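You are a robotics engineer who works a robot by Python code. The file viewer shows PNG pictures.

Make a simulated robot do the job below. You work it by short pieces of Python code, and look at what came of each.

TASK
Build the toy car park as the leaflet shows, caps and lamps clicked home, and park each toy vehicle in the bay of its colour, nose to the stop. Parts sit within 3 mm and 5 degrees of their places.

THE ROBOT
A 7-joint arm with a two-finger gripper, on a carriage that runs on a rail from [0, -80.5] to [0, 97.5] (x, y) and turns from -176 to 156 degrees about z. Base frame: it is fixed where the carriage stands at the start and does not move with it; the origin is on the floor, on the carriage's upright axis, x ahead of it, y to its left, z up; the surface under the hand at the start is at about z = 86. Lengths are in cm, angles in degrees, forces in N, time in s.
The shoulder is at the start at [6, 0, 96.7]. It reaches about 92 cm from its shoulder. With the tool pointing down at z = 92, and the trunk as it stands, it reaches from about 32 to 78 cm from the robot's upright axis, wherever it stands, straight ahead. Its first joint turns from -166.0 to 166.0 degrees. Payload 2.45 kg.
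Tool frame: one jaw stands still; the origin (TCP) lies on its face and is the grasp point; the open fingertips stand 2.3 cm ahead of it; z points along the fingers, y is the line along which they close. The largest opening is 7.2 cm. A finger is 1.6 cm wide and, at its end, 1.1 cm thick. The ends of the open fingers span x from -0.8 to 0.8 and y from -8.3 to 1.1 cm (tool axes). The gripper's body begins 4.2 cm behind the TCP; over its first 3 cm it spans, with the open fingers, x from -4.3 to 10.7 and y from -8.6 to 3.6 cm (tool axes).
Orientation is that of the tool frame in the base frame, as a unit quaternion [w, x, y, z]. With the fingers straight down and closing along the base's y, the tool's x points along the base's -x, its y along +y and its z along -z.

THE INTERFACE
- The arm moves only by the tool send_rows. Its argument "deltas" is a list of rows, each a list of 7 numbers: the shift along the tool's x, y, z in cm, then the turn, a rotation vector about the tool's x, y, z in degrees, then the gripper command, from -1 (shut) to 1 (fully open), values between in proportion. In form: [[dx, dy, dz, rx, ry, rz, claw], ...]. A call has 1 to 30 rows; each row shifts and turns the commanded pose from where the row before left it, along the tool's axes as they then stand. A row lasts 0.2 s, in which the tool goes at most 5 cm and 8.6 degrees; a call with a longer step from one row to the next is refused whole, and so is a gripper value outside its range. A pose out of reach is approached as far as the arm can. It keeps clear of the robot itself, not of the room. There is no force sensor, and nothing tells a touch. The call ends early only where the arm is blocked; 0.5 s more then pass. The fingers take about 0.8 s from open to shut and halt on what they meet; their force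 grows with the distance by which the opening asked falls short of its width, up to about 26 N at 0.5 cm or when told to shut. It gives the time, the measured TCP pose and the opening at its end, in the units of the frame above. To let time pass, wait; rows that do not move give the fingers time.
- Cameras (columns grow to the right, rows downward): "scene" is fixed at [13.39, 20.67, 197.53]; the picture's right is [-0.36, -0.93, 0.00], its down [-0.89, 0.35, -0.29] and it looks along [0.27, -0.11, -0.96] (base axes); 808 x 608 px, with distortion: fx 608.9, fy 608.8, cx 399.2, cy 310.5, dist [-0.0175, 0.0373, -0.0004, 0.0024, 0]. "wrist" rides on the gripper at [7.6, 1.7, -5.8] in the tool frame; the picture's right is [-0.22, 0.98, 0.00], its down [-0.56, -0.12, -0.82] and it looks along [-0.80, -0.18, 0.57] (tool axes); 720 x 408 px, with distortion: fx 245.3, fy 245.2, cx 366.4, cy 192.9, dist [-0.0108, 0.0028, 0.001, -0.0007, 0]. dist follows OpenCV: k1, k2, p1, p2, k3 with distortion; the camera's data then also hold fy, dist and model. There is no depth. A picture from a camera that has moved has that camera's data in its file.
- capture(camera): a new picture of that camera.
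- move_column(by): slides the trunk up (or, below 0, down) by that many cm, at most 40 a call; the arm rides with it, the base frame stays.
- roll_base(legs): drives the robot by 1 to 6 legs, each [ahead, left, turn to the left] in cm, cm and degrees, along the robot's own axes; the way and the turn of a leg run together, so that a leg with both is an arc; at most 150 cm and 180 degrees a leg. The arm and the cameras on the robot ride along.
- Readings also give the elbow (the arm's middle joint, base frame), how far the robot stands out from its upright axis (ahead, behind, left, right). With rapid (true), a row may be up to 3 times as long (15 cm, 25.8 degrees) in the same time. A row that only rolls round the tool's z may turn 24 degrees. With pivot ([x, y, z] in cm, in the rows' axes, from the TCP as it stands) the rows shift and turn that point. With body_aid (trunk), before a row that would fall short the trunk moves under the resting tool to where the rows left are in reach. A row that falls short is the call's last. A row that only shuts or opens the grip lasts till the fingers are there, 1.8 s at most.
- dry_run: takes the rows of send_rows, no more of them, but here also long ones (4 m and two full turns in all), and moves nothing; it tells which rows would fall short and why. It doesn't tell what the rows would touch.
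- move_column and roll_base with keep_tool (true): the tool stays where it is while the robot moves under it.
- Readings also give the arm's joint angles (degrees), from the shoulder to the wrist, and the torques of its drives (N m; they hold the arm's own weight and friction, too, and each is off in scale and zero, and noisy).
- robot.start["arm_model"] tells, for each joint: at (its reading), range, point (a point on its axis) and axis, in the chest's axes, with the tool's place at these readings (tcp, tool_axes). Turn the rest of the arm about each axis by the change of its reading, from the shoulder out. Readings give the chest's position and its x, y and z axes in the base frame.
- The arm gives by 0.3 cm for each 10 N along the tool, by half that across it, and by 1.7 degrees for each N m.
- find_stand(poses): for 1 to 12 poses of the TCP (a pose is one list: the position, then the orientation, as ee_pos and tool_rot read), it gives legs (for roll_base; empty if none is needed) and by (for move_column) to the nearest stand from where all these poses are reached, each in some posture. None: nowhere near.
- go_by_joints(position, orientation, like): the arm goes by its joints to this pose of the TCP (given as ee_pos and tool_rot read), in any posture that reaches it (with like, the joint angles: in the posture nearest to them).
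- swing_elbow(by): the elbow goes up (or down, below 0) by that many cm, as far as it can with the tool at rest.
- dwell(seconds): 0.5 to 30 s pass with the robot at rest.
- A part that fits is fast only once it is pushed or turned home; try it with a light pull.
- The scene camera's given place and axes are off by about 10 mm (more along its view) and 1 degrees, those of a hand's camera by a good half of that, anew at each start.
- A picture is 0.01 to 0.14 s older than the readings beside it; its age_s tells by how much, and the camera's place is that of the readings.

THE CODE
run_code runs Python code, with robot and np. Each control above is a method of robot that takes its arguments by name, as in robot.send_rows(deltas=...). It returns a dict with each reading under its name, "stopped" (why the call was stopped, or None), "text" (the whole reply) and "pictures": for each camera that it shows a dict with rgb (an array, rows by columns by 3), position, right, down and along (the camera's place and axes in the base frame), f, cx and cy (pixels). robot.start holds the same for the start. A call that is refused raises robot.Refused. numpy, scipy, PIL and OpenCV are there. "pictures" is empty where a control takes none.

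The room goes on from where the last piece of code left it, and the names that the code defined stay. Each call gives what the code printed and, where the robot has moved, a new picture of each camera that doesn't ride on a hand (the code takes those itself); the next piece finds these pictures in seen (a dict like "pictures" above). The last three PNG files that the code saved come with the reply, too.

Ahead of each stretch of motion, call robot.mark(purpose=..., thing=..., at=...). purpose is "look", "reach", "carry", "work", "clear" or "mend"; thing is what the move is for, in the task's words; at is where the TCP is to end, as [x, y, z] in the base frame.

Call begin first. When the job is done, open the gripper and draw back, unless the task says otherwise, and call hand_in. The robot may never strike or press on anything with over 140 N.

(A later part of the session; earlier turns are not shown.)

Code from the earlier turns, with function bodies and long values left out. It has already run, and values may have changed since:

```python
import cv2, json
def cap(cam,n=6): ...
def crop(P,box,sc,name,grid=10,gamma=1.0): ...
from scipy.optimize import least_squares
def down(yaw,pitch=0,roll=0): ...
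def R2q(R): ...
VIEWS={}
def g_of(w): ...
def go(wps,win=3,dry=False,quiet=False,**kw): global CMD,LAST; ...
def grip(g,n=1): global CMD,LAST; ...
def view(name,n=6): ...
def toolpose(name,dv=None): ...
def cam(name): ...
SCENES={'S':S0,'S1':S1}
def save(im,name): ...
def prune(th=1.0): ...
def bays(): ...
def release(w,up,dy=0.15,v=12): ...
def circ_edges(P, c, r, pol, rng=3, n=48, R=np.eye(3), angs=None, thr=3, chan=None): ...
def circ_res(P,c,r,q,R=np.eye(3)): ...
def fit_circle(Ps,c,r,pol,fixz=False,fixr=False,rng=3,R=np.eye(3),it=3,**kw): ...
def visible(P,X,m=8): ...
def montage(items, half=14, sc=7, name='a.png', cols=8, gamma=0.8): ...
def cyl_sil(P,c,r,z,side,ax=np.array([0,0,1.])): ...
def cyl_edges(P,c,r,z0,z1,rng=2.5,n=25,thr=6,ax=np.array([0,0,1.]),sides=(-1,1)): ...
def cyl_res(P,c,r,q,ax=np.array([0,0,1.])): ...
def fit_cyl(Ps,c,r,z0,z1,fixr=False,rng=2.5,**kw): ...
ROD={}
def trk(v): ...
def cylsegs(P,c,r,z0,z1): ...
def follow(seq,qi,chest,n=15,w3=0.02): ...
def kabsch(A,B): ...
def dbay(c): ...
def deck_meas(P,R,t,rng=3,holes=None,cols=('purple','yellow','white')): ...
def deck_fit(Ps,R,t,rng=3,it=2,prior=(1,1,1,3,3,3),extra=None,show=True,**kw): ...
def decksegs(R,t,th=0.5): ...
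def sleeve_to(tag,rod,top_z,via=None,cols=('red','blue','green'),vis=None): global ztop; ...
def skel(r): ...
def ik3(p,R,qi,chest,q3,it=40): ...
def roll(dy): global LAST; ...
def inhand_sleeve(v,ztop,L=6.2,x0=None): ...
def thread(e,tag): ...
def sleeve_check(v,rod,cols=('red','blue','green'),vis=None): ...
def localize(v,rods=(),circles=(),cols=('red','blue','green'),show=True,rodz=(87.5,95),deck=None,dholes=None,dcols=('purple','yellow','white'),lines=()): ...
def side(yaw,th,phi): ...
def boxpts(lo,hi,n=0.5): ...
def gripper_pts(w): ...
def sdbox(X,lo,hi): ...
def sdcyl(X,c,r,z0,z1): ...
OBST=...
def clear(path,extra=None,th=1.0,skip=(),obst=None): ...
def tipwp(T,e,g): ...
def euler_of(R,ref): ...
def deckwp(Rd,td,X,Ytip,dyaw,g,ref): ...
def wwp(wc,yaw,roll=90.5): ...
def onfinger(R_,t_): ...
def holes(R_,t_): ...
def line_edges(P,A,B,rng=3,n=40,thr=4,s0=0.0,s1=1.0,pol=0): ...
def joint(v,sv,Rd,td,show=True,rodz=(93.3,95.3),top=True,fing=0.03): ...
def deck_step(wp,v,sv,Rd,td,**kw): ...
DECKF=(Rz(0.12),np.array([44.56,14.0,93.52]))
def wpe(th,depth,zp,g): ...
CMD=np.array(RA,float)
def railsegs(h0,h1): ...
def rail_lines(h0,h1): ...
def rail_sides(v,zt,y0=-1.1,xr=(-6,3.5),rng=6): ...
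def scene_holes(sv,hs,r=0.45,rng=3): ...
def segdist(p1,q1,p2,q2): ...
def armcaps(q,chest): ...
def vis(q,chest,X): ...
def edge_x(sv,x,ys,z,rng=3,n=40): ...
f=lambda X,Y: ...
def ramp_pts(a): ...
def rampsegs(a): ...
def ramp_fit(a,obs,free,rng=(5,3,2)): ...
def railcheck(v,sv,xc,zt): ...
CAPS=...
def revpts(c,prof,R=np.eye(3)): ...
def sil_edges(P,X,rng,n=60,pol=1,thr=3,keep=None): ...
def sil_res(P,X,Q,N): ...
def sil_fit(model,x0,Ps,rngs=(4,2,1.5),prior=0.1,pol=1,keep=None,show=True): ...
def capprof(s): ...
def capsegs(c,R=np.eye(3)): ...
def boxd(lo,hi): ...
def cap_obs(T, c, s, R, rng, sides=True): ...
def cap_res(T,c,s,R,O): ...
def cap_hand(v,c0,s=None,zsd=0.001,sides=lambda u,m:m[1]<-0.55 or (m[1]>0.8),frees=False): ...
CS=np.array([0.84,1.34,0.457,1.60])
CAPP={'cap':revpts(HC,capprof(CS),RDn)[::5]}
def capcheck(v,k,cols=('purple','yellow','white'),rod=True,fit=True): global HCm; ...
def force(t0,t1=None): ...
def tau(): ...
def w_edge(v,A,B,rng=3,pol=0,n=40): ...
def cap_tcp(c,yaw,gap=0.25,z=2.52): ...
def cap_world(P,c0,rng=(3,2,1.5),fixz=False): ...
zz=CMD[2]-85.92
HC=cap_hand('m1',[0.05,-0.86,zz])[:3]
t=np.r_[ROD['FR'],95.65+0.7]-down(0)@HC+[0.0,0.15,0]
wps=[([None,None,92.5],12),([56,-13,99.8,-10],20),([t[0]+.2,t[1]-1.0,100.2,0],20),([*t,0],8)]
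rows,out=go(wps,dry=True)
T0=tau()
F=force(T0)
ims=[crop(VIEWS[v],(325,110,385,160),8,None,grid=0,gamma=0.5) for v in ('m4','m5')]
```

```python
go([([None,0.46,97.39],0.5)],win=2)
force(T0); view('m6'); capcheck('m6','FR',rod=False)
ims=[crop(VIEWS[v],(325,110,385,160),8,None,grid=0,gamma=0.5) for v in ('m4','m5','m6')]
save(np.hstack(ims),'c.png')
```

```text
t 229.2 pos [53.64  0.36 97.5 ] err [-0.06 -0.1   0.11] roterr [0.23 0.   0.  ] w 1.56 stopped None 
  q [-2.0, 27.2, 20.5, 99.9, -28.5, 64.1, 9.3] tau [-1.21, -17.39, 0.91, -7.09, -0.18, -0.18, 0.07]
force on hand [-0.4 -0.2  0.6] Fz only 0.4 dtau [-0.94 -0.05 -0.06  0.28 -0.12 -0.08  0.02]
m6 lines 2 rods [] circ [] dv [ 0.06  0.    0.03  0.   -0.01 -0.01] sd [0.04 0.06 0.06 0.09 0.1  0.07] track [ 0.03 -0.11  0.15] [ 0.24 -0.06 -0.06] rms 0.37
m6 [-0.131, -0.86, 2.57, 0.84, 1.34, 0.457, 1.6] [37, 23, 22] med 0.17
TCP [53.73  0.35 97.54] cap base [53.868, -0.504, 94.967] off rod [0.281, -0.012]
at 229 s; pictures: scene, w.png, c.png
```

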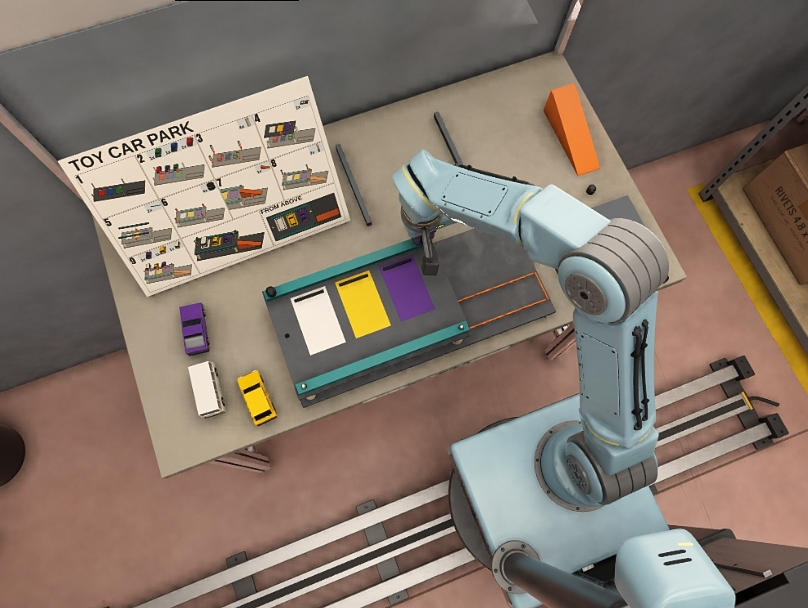

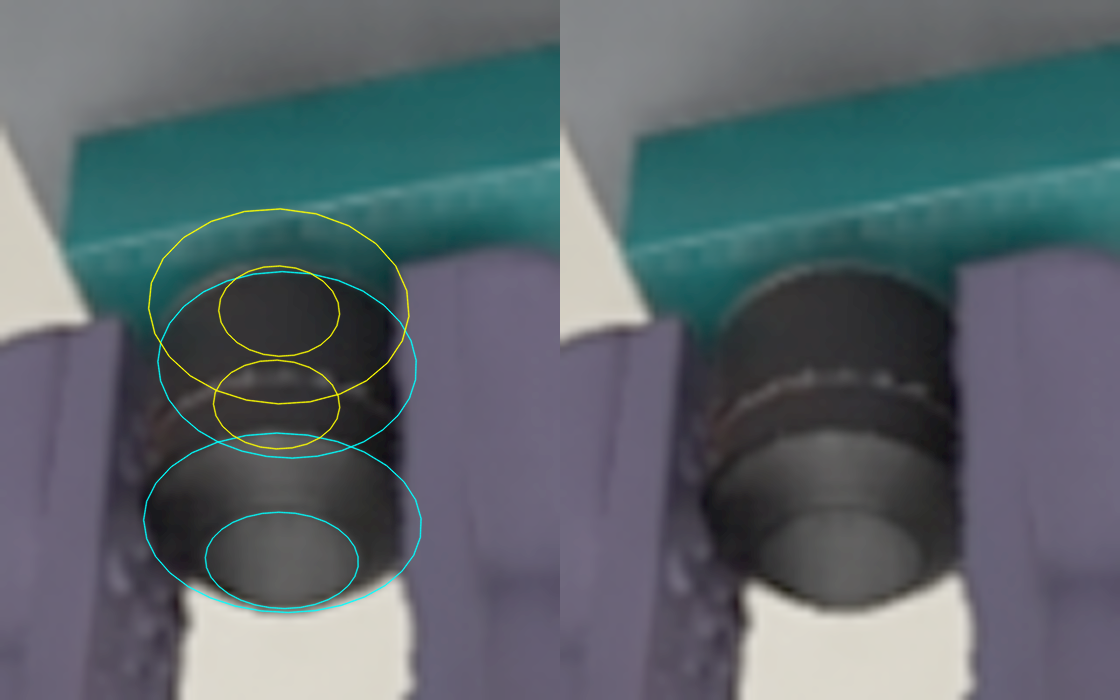

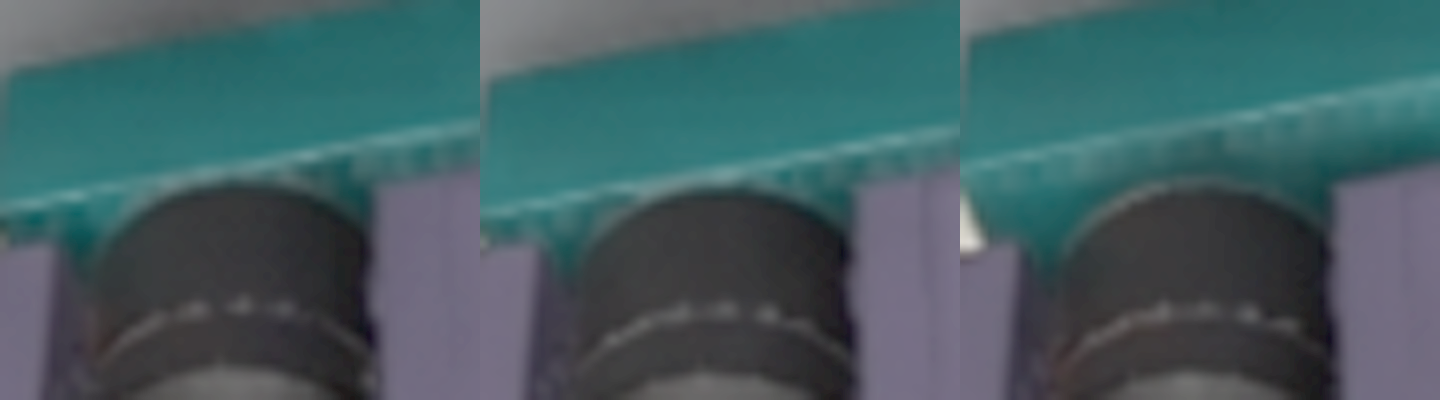

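```python
robot.mark(purpose='work',thing='lift the second black cap clear and press it home again',at=[53.72,0.35,97.13])
go([([53.70,0.48,98.5],3),([None,None,98.5],3,10,0.2),([53.71,0.48,96.35],3)],win=2)
force(T0); view('m7'); capcheck('m7','FR',rod=False)
robot.mark(purpose='work',thing='check the second black cap with a light pull',at=[53.72,0.35,97.2])
go([([None,None,97.0],3),([None,None,97.25],1)],win=2)
force(T0); view('m8'); capcheck('m8','FR',rod=False)
ims=[crop(VIEWS[v],(325,110,385,160),8,None,grid=0,gamma=0.5) for v in ('m5','m7','m8')]
save(np.hstack(ims),'c.png')
```

```text
t 231.0 pos [53.65  0.32 97.15] err [-0.06 -0.16  0.8 ] roterr [ 0.   -0.23 -0.23] w 1.56 stopped None 
  q [-2.4, 27.5, 20.1, 100.2, -28.6, 63.4, 9.9] tau [-2.24, -8.36, 1.03, -2.49, 0.18, -0.38, 0.05]
force on hand [-1.3 -3.1 19.1] Fz only 17.7 dtau [-1.97  8.98  0.06  4.88  0.24 -0.28  0.  ]
m7 lines 2 rods [] circ [] dv [ 0.02  0.    0.02 -0.02 -0.    0.03] sd [0.04 0.06 0.05 0.09 0.1  0.07] track [-0.02 -0.19  0.83] [-0.04 -0.22 -0.12] rms 0.25
m7 [-0.135, -0.864, 2.57, 0.84, 1.34, 0.457, 1.6] [37, 23, 21] med 0.284
TCP [53.69  0.29 97.18] cap base [53.837, -0.572, 94.616] off rod [0.25, -0.08]
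t 231.9 pos [53.66  0.31 97.15] err [-0.05 -0.17 -0.1 ] roterr [0. 0. 0.] w 1.56 stopped None 
  q [-2.3, 27.4, 20.1, 100.1, -28.5, 63.8, 9.5] tau [-1.64, -19.17, 2.47, -8.65, 0.16, -0.08, -0.02]
force on hand [ 0.3 -2.2 -4.1] Fz only -4.5 dtau [-1.37 -1.83  1.5  -1.28  0.22  0.02 -0.07]
m8 lines 2 rods [] circ [] dv [ 0.07  0.    0.04  0.   -0.01 -0.01] sd [0.04 0.06 0.06 0.09 0.1  0.07] track [ 0.02 -0.15 -0.1 ] [ 0.06  0.02 -0.08] rms 0.45
m8 [-0.136, -0.865, 2.57, 0.84, 1.34, 0.457, 1.6] [37, 24, 22] med 0.331
TCP [53.73  0.33 97.15] cap base [53.863, -0.536, 94.577] off rod [0.277, -0.044]
at 232 s; pictures: scene, w.png, c.png
```

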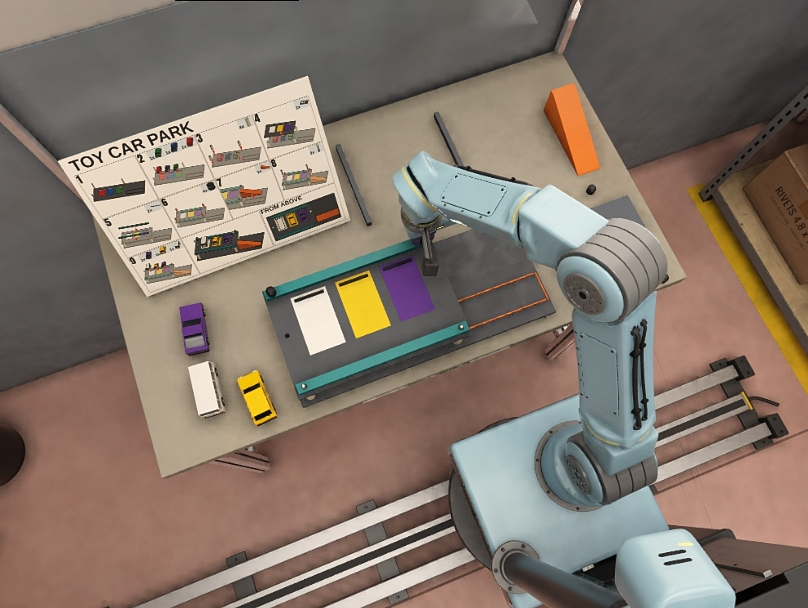

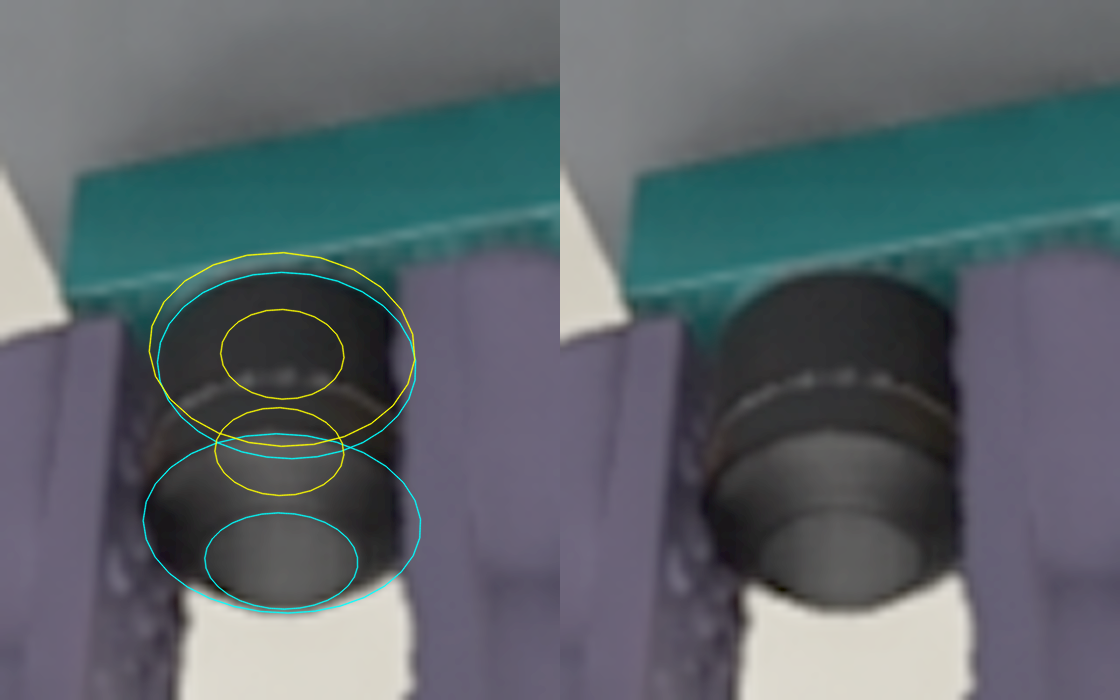

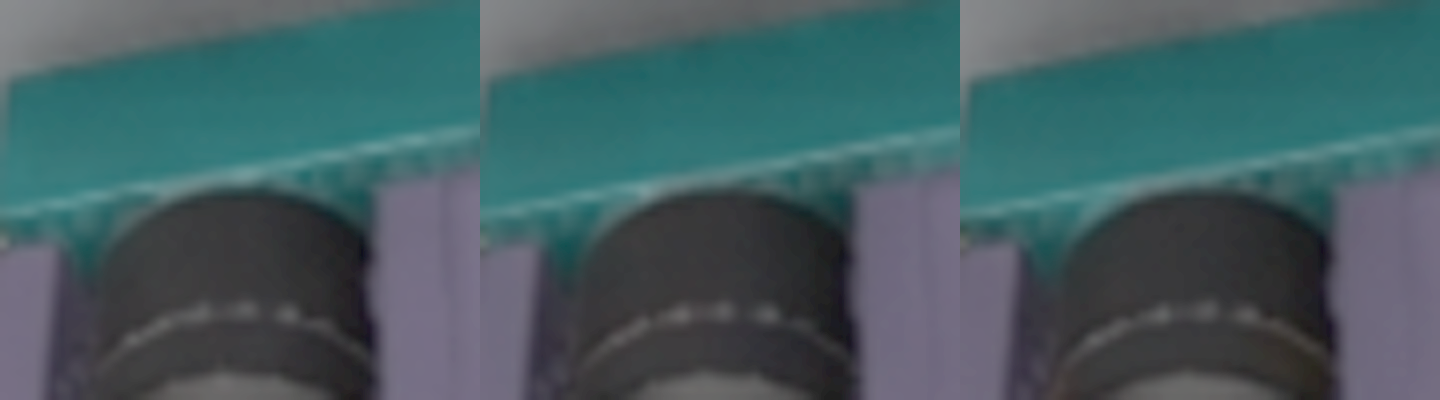

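```python
robot.mark(purpose='work',thing='press the second black cap home with a fingertip',at=[53.6,-1.04,98.7])
go([([None,None,97.2,None,None,None,g_of(3.0)],5,40,0.2),([None,0.65],5,40,0.5),([None,None,99.3],8),([53.6,-0.9,99.3],6),([None,None,98.95],4)],win=2)
T0=tau(); view('m9')
go([([None,None,97.2],3)],win=2); force(T0); view('m10')
for v in ('m9','m10'):
    localize(v,cols=(),deck=DECKF,dholes=[])
ims=[crop(VIEWS[v],(350,85,430,165),8,None,grid=0,gamma=0.5) for v in ('m9','m10')]
save(np.hstack(ims),'c.png')
```

```text
t 234.1 pos [53.5  -0.98 99.01] err [-0.1  -0.08  0.06] roterr [0. 0. 0.] w 2.95 stopped None 
  q [-0.8, 25.6, 20.0, 99.6, -28.3, 66.5, 6.4] tau [-1.05, -17.07, 0.74, -7.4, -0.18, -0.07, 0.06]
t 235.1 pos [53.42 -1.03 98.8 ] err [-0.18 -0.13  1.6 ] roterr [ 0.34 -0.46 -0.11] w 2.95 stopped None 
  q [-0.8, 25.7, 20.0, 100.1, -27.9, 65.0, 7.0] tau [-1.27, -0.2, -0.41, 3.72, 0.07, -0.23, 0.07]
force on hand [-0.5 -1.8 37.2] Fz only 36.6 dtau [-0.22 16.87 -1.15 11.12  0.25 -0.16  0.01]
m9 lines 2 rods [] circ [] dv [ 0.02  0.02  0.02  0.01 -0.01 -0.  ] sd [0.03 0.02 0.05 0.1  0.1  0.09] track [-0.04 -0.11  0.06] [ 0.06  0.08 -0.03] rms 0.3
m10 lines 3 rods [] circ [] dv [ 0.08  0.04  0.04 -0.   -0.01  0.01] sd [0.04 0.02 0.07 0.09 0.1  0.08] track [-0.06 -0.11  1.61] [ 0.32 -0.56 -0.13] rms 0.55
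at 235 s; pictures: scene, c.png
```

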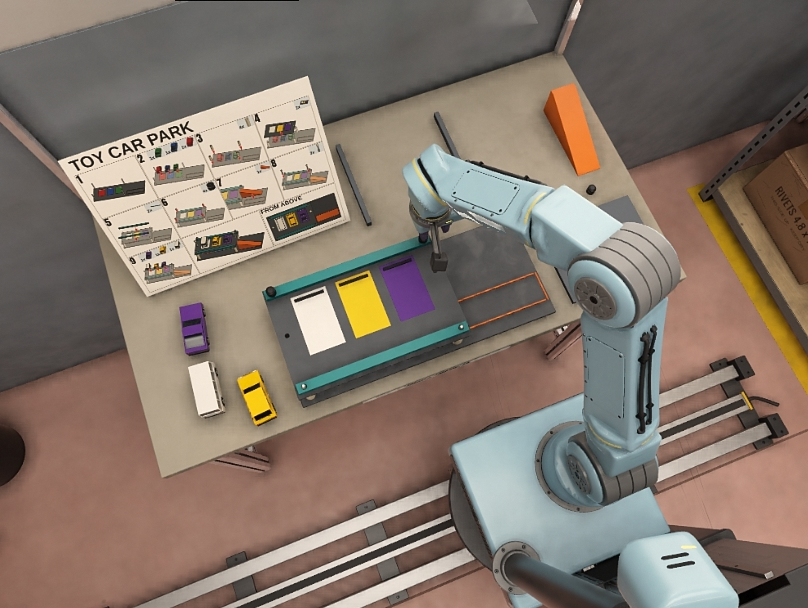

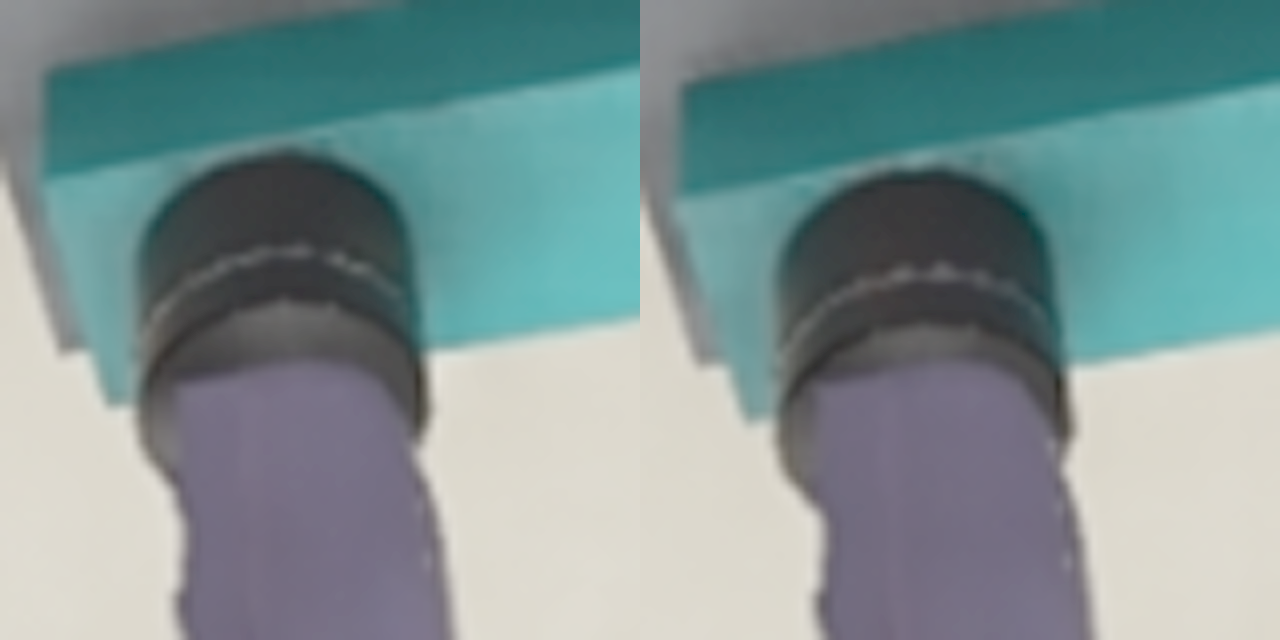

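```python
OBST['capH']=lambda X:np.minimum(*[boxd((*(ROD[k]-0.85),94.7),(*(ROD[k]+0.85),96.45))(X) for k in ('FL','FR')])
t=cap_tcp(CAPS['R'],0,z=2.57)+[0.0,0.08,0.0]
robot.mark(purpose='reach',thing='third black cap',at=list(t))
wps=[([None,None,100.3],10),([54.2,-8,100.5,0],20),([54.9,-33,95,0],23),([t[0],t[1],91.8,0],15),([t[0],t[1],t[2]],7)]
rows,out=go(wps,dry=True); clear(out[3:],th=1.5)
go(wps)
SCENES['sC4']=cap('scene',8); view('p0')
save(cv2.resize(VIEWS['p0']['rgb'],None,fx=2,fy=2,interpolation=cv2.INTER_CUBIC),'c.png')
p,R=toolpose('p0'); print(p); cap_hand('p0',[0,-1.1,2.57],sides=lambda u,m:m[0]<0.7);cap_hand('p0',[0,-1.1,2.57],sides=lambda u,m:m[0]<0.7,zsd=1)
```

```text
16 rows every row is in reach
{('ffinger', 'table'): (np.float64(0.27), 12), ('mfinger', 'table'): (np.float64(0.27), 12)}
t 238.6 pos [ 54.75 -37.44  88.62] err [-0.15 -0.21  0.13] roterr [0.11 0.11 0.  ] w 2.95 stopped None 
  q [34.2, 38.8, 13.0, 95.6, -25.8, 54.8, -30.8] tau [-0.96, -21.38, 0.69, -6.48, -0.17, -0.2, 0.06]
[ 54.85 -37.48  88.58]
p0 [0.044, -0.945, 2.57, 0.819, 1.34, 0.457, 1.6] [58, 24, 25] med 0.126
p0 [-0.098, -0.985, 2.703, 0.839, 1.34, 0.457, 1.6] [58, 24, 25] med 0.178
at 239 s; pictures: scene, c.png
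```

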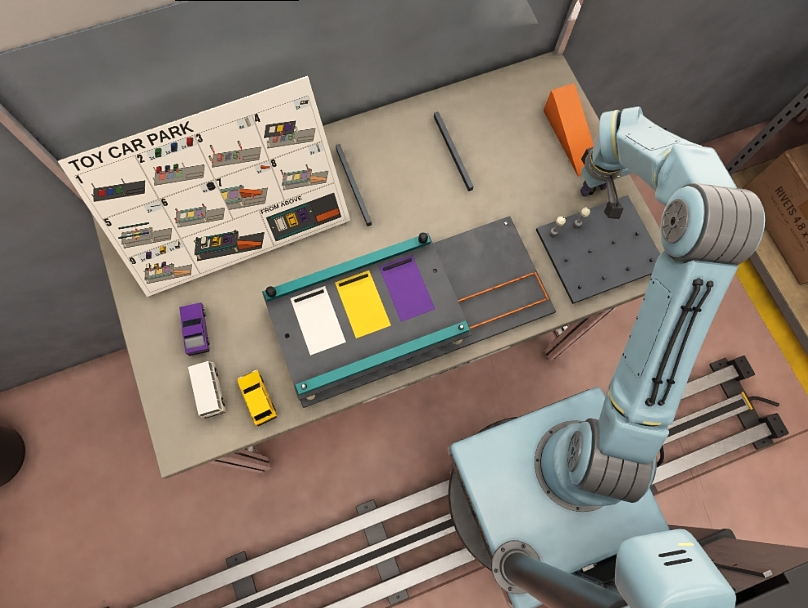

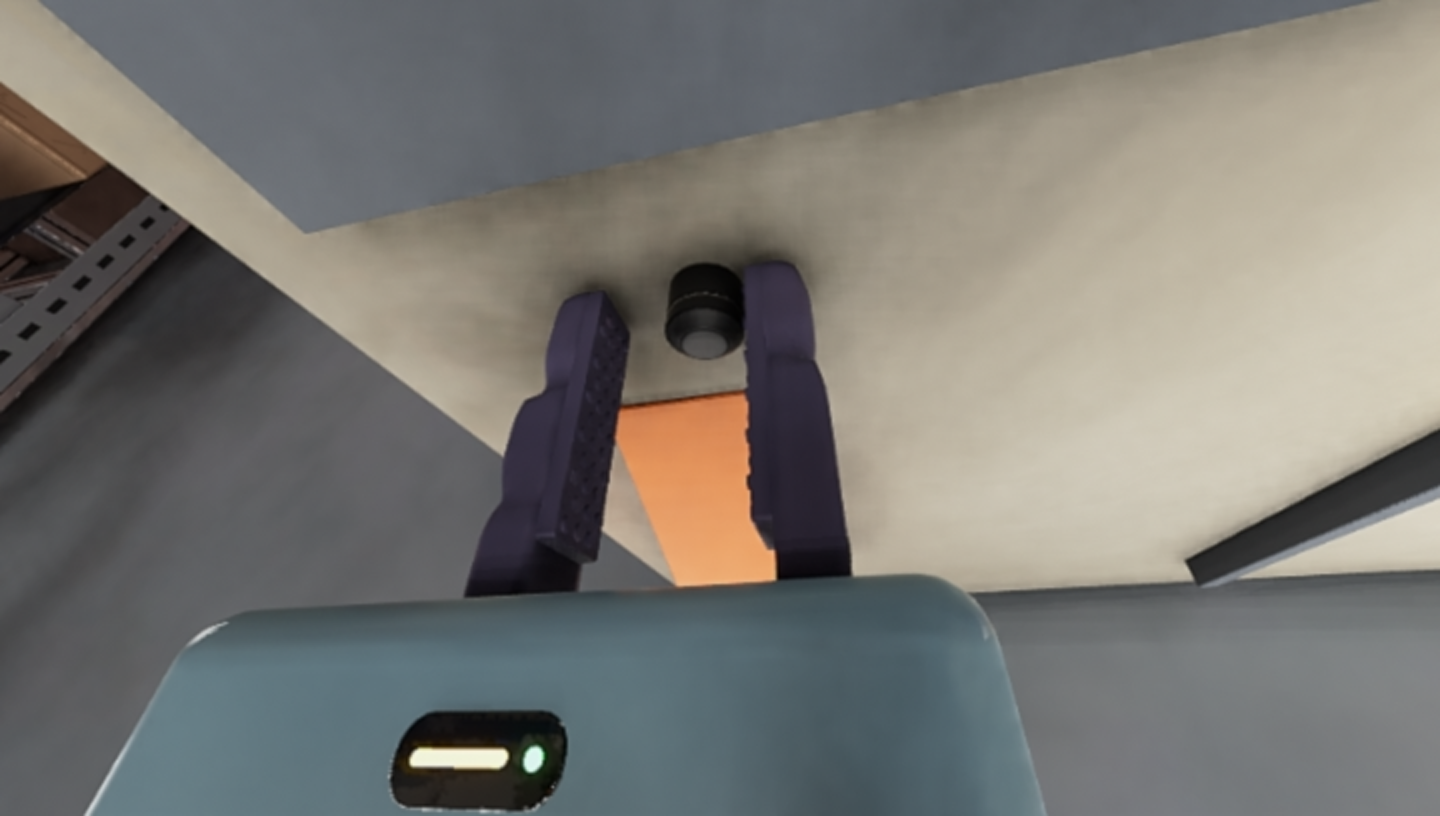

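```python
grip(-1); view('p1'); zz=2.65
HC=cap_hand('p1',[-0.03,-0.86,zz])[:3]; cap_hand('p1',[0.05,-0.86,zz],zsd=1)
t=np.r_[ROD['NL'],95.65+0.7]-down(0)@HC+[0.0,0.15,0]
robot.mark(purpose='carry',thing='third black cap onto the near left rod',at=[t[0],t[1]-0.15,97.35])
wps=[([None,None,93],12),([53.5,-31,99.0],18),([46,-6,101],23),([t[0]+.6,t[1]-2.0,100.5,0],23),([*t,0],8)]
rows,out=go(wps,dry=True); clear(out[3:],CAPP,th=1.5)
go(wps); T0=tau()
view('p2'); capcheck('p2','NL',rod=False); capcheck('p2','NL',rod=True)
```

```text
t 239.4 pos [ 54.75 -37.43  88.63] err [-0.15 -0.2   0.14] roterr [0.11 0.11 0.  ] w 1.59 stopped None 
  q [34.2, 38.8, 13.0, 95.6, -25.8, 54.8, -30.8] tau [-0.69, -21.32, 1.04, -6.99, -0.17, -0.1, 0.0]
p1 [-0.063, -0.844, 2.65, 0.838, 1.34, 0.457, 1.6] [38, 24, 22] med 0.143
p1 [-0.094, -0.852, 2.681, 0.839, 1.34, 0.457, 1.6] [37, 24, 22] med 0.156
22 rows every row is in reach
{('ffinger', 'rods'): (np.float64(1.16), 18), ('mfinger', 'rods'): (np.float64(1.0), 18), ('cap', 'rods'): (np.float64(0.79), 18)}
t 244.2 pos [35.5  29.33 99.2 ] err [ 0.03 -0.16  0.2 ] roterr [0.11 0.11 0.  ] w 1.59 stopped None 
  q [-36.3, 30.9, 29.0, 92.5, -36.3, 71.7, 49.9] tau [-0.35, -18.35, 2.33, -7.67, -0.12, 0.14, -0.04]
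p2 lines 10 rods [] circ [] dv [-0.05 -0.01 -0.02 -0.02 -0.08 -0.07] sd [0.03 0.02 0.03 0.06 0.1  0.08] track [ 0.05 -0.16  0.14] [-0.    0.02 -0.14] rms 0.84
p2 [-0.062, -0.845, 2.65, 0.826, 1.34, 0.457, 1.6] [37, 22, 22] med 0.183
TCP [35.52 29.33 99.14] cap base [35.574, 28.488, 96.491] off rod [0.044, -0.012]
p2 lines 10 rods [33] circ [] dv [-0.03 -0.01 -0.04 -0.05 -0.07 -0.08] sd [0.03 0.01 0.03 0.07 0.1  0.06] track [ 0.07 -0.17  0.12] [-0.02  0.03 -0.15] rms 0.82
p2 [-0.062, -0.845, 2.65, 0.826, 1.34, 0.457, 1.6] [37, 22, 22] med 0.183
TCP [35.53 29.33 99.12] cap base [35.592, 28.479, 96.475] off rod [0.062, -0.021]
at 244 s; pictures: scene, w.png
```

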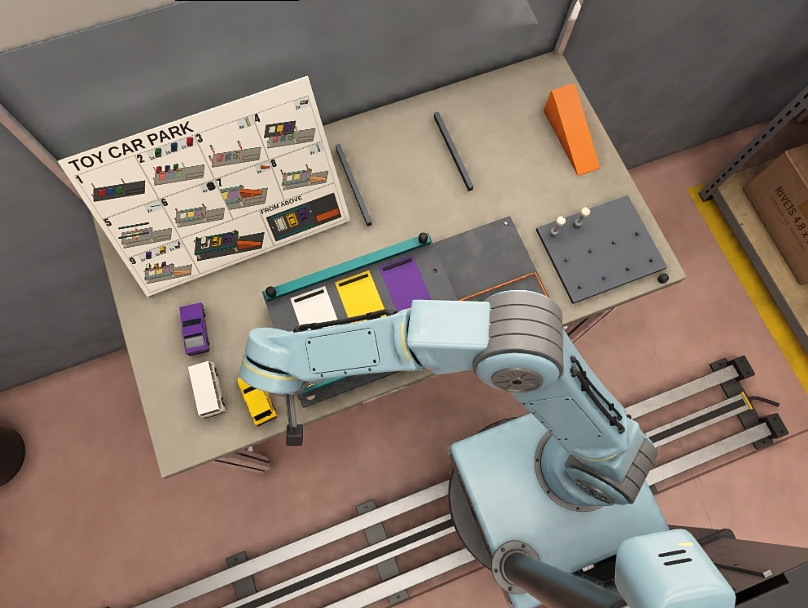

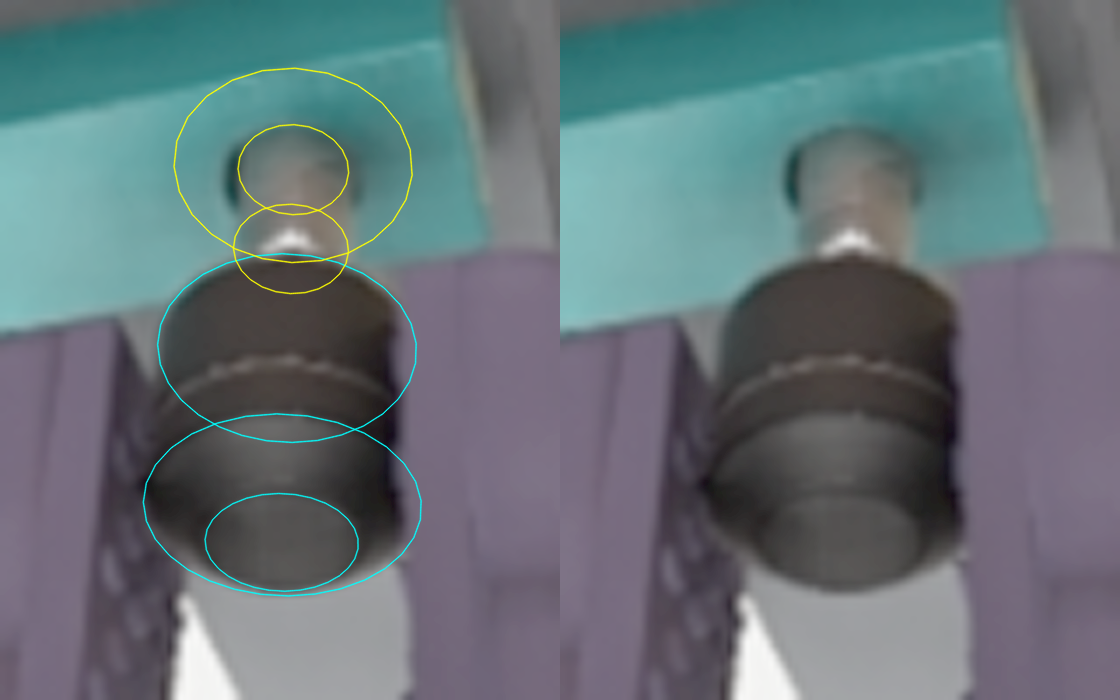

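```python
go([([None,CMD[1]+0.02,97.8],2.5)],win=2); F=force(T0)
view('p3'); capcheck('p3','NL',rod=False)
if F[2]<5:
    robot.mark(purpose='work',thing='press the third black cap home',at=[35.5,29.35,97.35])
    go([([None,None,96.4],2.5)],win=2); force(T0)
    view('p4'); capcheck('p4','NL',rod=False)
```

```text
t 245.4 pos [35.66 29.31 97.9 ] err [ 0.19 -0.2   0.1 ] roterr [0.   0.11 0.  ] w 1.59 stopped None 
  q [-36.6, 31.8, 28.6, 93.3, -36.3, 69.9, 51.0] tau [-1.49, -18.42, 3.01, -7.17, 0.22, -0.17, 0.03]
force on hand [ 1.  -2.7  1.4] Fz only 0.3 dtau [-1.14 -0.07  0.68  0.5   0.34 -0.31  0.07]
p3 lines 10 rods [] circ [] dv [-0.06  0.06 -0.03 -0.03 -0.07 -0.06] sd [0.04 0.03 0.03 0.06 0.09 0.08] track [ 0.14 -0.14  0.13] [-0.11 -0.01 -0.14] rms 0.87
p3 [-0.067, -0.843, 2.65, 0.823, 1.339, 0.457, 1.6] [36, 24, 22] med 0.165
TCP [35.61 29.37 97.93] cap base [35.673, 28.521, 95.278] off rod [0.143, 0.021]
t 246.5 pos [35.46 29.39 97.25] err [-0.01 -0.12  0.85] roterr [-0.11 -0.23 -0.11] w 1.66 stopped None 
  q [-35.5, 32.6, 30.2, 93.9, -37.6, 68.8, 52.7] tau [-2.32, -10.56, 1.78, -1.67, 0.44, 0.03, 0.04]
force on hand [ 2.8 -2.1 18.1] Fz only 17.5 dtau [-1.97  7.79 -0.55  6.    0.56 -0.11  0.08]
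p4 lines 10 rods [] circ [] dv [ 0.09 -0.05  0.02  0.03 -0.01 -0.01] sd [0.04 0.03 0.03 0.06 0.08 0.08] track [ 0.12 -0.16  0.85] [-0.04 -0.23 -0.15] rms 0.71
p4 [-0.207, -0.896, 2.65, 0.84, 1.34, 0.457, 1.6] [37, 23, 22] med 0.237
TCP [35.59 29.35 97.25] cap base [35.803, 28.455, 94.6] off rod [0.273, -0.045]
at 246 s; pictures: scene, w.png
```

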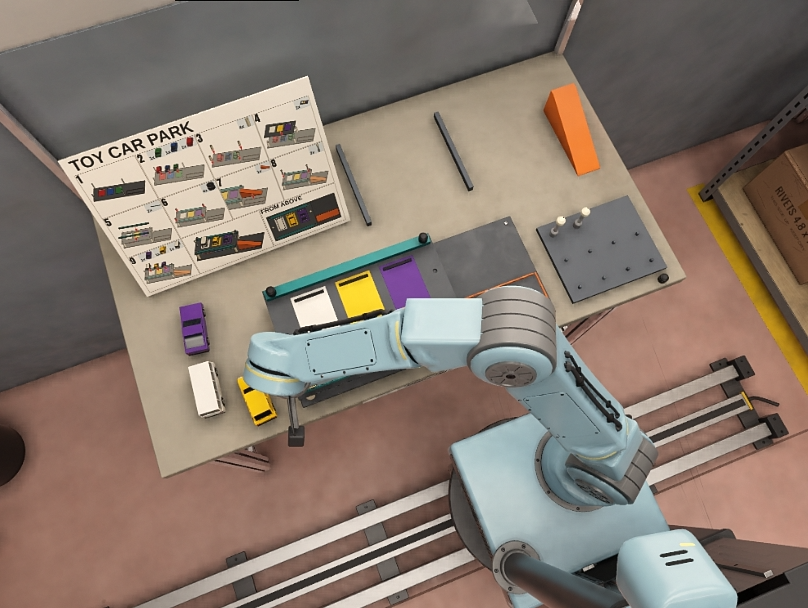

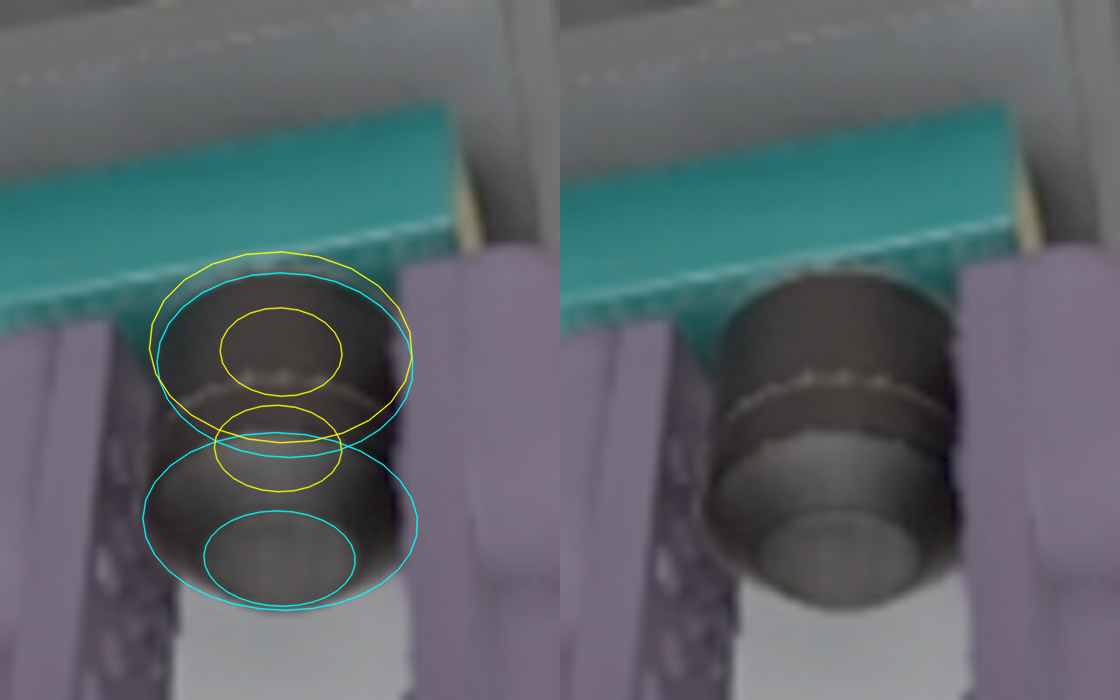

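```python
robot.mark(purpose='work',thing='check the third black cap with a light pull',at=[35.55,29.35,97.3])
go([([35.52,None,97.05],3),([None,None,97.31],1)],win=2)
force(T0); view('p5'); capcheck('p5','NL',rod=False)
ims=[crop(VIEWS[v],(325,110,385,160),8,None,grid=0,gamma=0.5) for v in ('p4','p5')]
save(np.hstack(ims),'c.png')
```

```text
t 247.4 pos [35.47 29.38 97.24] err [-0.05 -0.13 -0.07] roterr [-0.23  0.11 -0.11] w 1.6 stopped None 
  q [-35.4, 32.4, 30.2, 94.0, -37.4, 68.9, 52.5] tau [-1.76, -21.53, 4.1, -8.25, 0.44, 0.34, 0.02]
force on hand [ 3.3 -0.5 -5.4] Fz only -5.2 dtau [-1.41 -3.18  1.77 -0.58  0.56  0.2   0.06]
p5 lines 9 rods [] circ [] dv [ 0.04 -0.02  0.02  0.03 -0.04 -0.06] sd [0.03 0.02 0.03 0.06 0.09 0.08] track [ 0.08 -0.19 -0.08] [-0.09  0.01 -0.13] rms 0.68
p5 [-0.219, -0.888, 2.65, 0.84, 1.34, 0.457, 1.6] [37, 23, 22] med 0.219
TCP [35.6  29.32 97.23] cap base [35.821, 28.433, 94.581] off rod [0.291, -0.067]
at 247 s; pictures: scene, w.png, c.png
```

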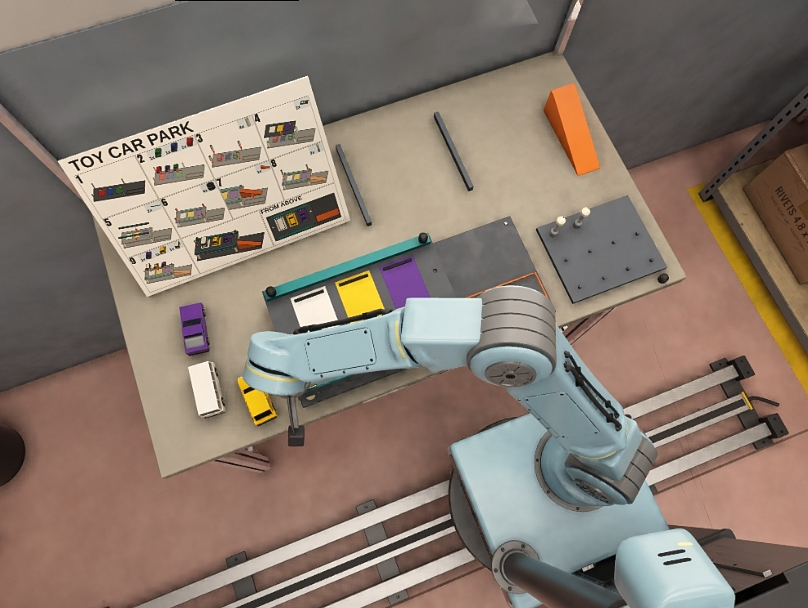

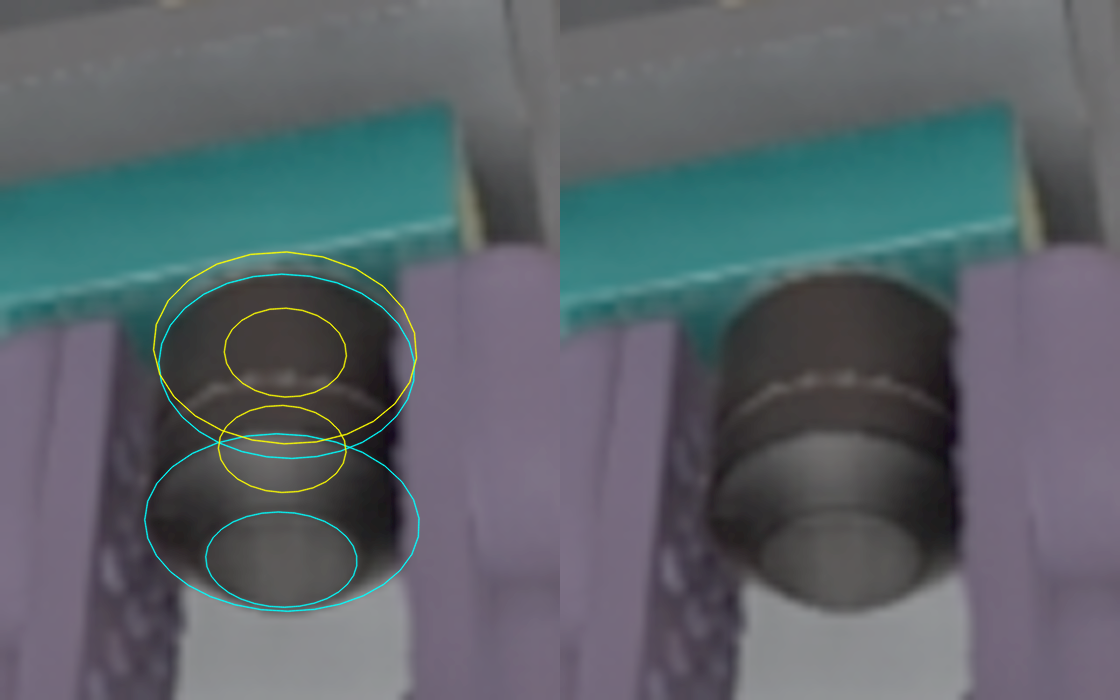

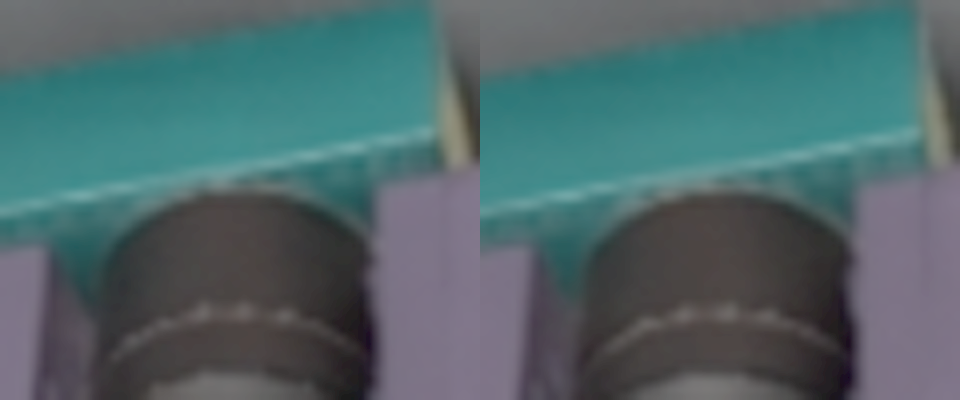

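```python
robot.mark(purpose='clear',thing='third black cap',at=[35.52,29.68,100.2])
go([([None,None,97.18,None,None,None,g_of(3.0)],5,40,0.2),([None,29.70],5,40,0.5),([None,None,100.2],10)],win=2)
view('p6')
t=cap_tcp(CAPS['C'],0,gap=0.3,z=2.55)+[0.05,0.15,0.0]
robot.mark(purpose='reach',thing='fourth black cap',at=list(t))
wps=[([37,21,101,0],23),([39.5,-8,100,0],23),([34.5,-36,94.5,0],23),([t[0],t[1],91.6,0],15),([t[0],t[1],t[2]],7)]
rows,out=go(wps,dry=True); clear(out,th=1.5)
go(wps)
SCENES['sC5']=cap('scene',8); view('q0')
save(cv2.resize(VIEWS['q0']['rgb'],None,fx=2,fy=2,interpolation=cv2.INTER_CUBIC),'c.png')
p,R=toolpose('q0'); print(p); cap_hand('q0',[0,-1.1,2.57],sides=lambda u,m:m[0]<0.7);cap_hand('q0',[0,-1.1,2.57],sides=lambda u,m:m[0]<0.7,zsd=1)
```

```text
t 249.5 pos [ 35.57  29.6  100.34] err [ 0.05 -0.1   0.14] roterr [-0.23  0.11 -0.11] w 2.92 stopped None 
  q [-35.7, 30.7, 30.3, 90.9, -37.6, 74.4, 49.4] tau [-0.59, -18.32, 2.06, -7.32, -0.07, -0.03, 0.04]
22 rows every row is in reach
{('ffinger', 'holder'): (np.float64(0.9), 20), ('mfinger', 'holder'): (np.float64(0.9), 20), ('ffinger', 'table'): (np.float64(0.25), 21), ('mfinger', 'table'): (np.float64(0.25), 21)}
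t 254.2 pos [ 32.43 -41.88  88.45] err [-0.17 -0.18 -0.02] roterr [-0.23  0.11 -0.11] w 2.92 stopped None 
  q [47.1, 22.4, 0.9, 127.9, -9.7, 34.4, -54.3] tau [-0.97, -14.81, -0.82, -5.11, -0.13, -0.22, 0.06]
[ 32.55 -41.96  88.45]
q0 [0.023, -1.05, 2.57, 0.832, 1.34, 0.457, 1.6] [58, 24, 24] med 0.132
q0 [-0.027, -1.065, 2.617, 0.839, 1.34, 0.457, 1.6] [58, 24, 24] med 0.144
at 254 s; pictures: scene, c.png
```

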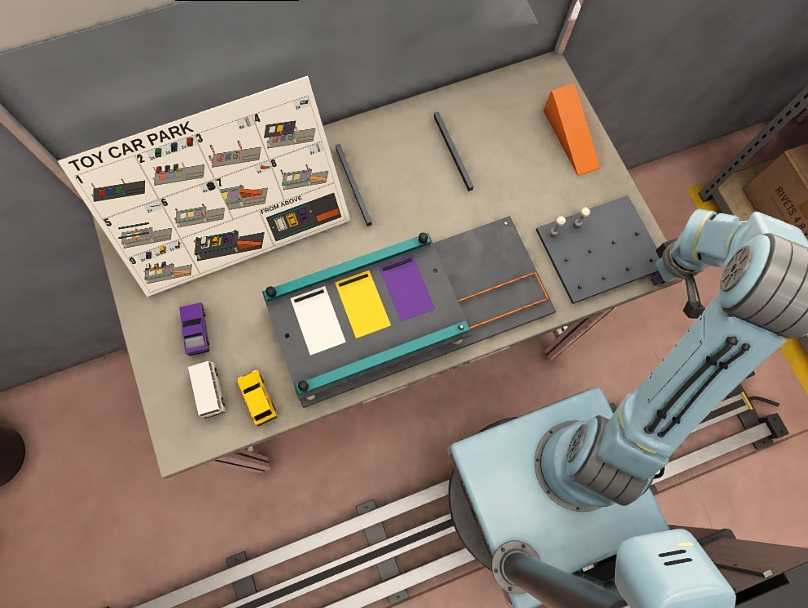

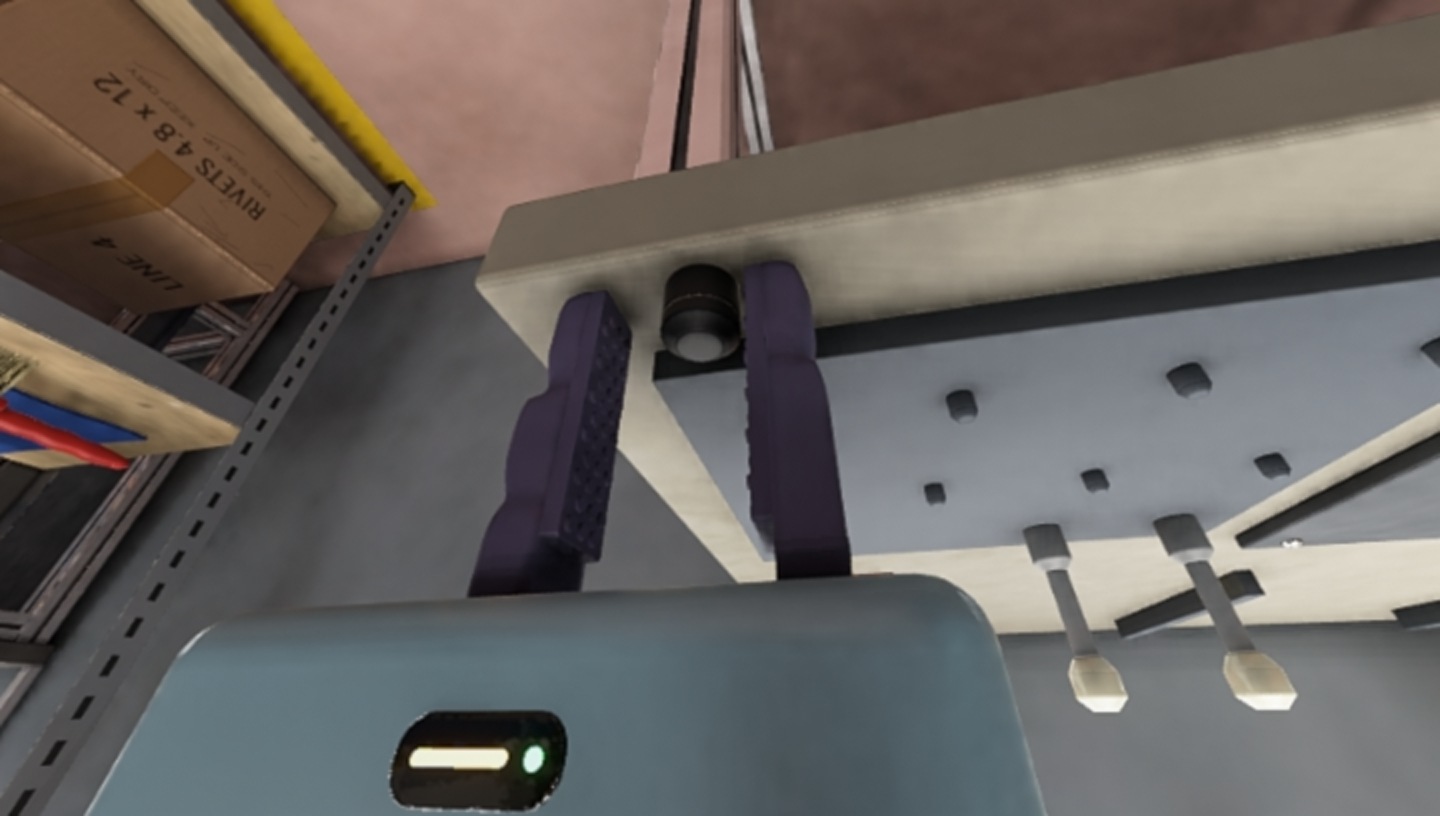

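```python
grip(-1); view('q1'); zz=2.55
HC=cap_hand('q1',[0.03,-0.86,zz])[:3]; cap_hand('q1',[0.05,-0.86,zz],zsd=1)
t=np.r_[ROD['NR'],95.65+0.7]-down(0)@HC+[0.04,0.17,0]
robot.mark(purpose='carry',thing='fourth black cap onto the near right rod',at=[t[0],t[1]-0.15,97.3])
wps=[([None,None,92],12),([36,-30,97.5],20),([37.5,-13,100.5],23),([t[0]+.2,t[1]-1.5,100.3,0],20),([*t,0],8)]
rows,out=go(wps,dry=True); clear(out[3:],CAPP,th=1.5)
go(wps); T0=tau()
view('q2'); capcheck('q2','NR',rod=False); capcheck('q2','NR',rod=True)
```

```text
t 255.0 pos [ 32.42 -41.87  88.46] err [-0.18 -0.17 -0.01] roterr [-0.23  0.11 -0.11] w 1.63 stopped None 
  q [47.1, 22.4, 1.0, 127.9, -9.7, 34.4, -54.3] tau [-0.74, -14.76, -0.49, -5.32, -0.14, -0.15, 0.0]
q1 [0.039, -0.826, 2.55, 0.827, 1.34, 0.457, 1.6] [37, 24, 22] med 0.147
q1 [-0.038, -0.846, 2.621, 0.839, 1.34, 0.457, 1.6] [37, 24, 22] med 0.204
15 rows every row is in reach
{('ffinger', 'rods'): (np.float64(1.08), 11), ('mfinger', 'rods'): (np.float64(0.9), 11), ('cap', 'rods'): (np.float64(0.67), 11)}
t 258.3 pos [35.7   0.39 98.95] err [ 0.02 -0.09  0.05] roterr [-0.23  0.11 -0.11] w 1.63 stopped None 
  q [0.9, 5.2, 28.7, 129.6, -17.8, 53.7, 16.0] tau [-0.21, -9.4, -0.03, -6.4, -0.07, -0.1, -0.05]
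q2 lines 8 rods [] circ [] dv [ 0.07  0.03 -0.01 -0.02 -0.   -0.  ] sd [0.03 0.02 0.03 0.06 0.08 0.07] track [ 0.06 -0.04  0.05] [-0.15  0.03 -0.13] rms 0.66
q2 [0.038, -0.825, 2.55, 0.818, 1.34, 0.457, 1.6] [38, 24, 22] med 0.123
TCP [35.74  0.44 98.95] cap base [35.699, -0.394, 96.406] off rod [0.097, 0.123]
q2 lines 9 rods [29] circ [] dv [ 0.06  0.01  0.01 -0.04  0.03  0.06] sd [0.03 0.01 0.02 0.06 0.08 0.08] track [ 0.05 -0.06  0.08] [-0.16  0.06 -0.06] rms 0.77
q2 [0.038, -0.825, 2.55, 0.818, 1.34, 0.457, 1.6] [38, 24, 22] med 0.123
TCP [35.73  0.42 98.98] cap base [35.692, -0.416, 96.427] off rod [0.091, 0.101]
at 258 s; pictures: scene, w.png
```

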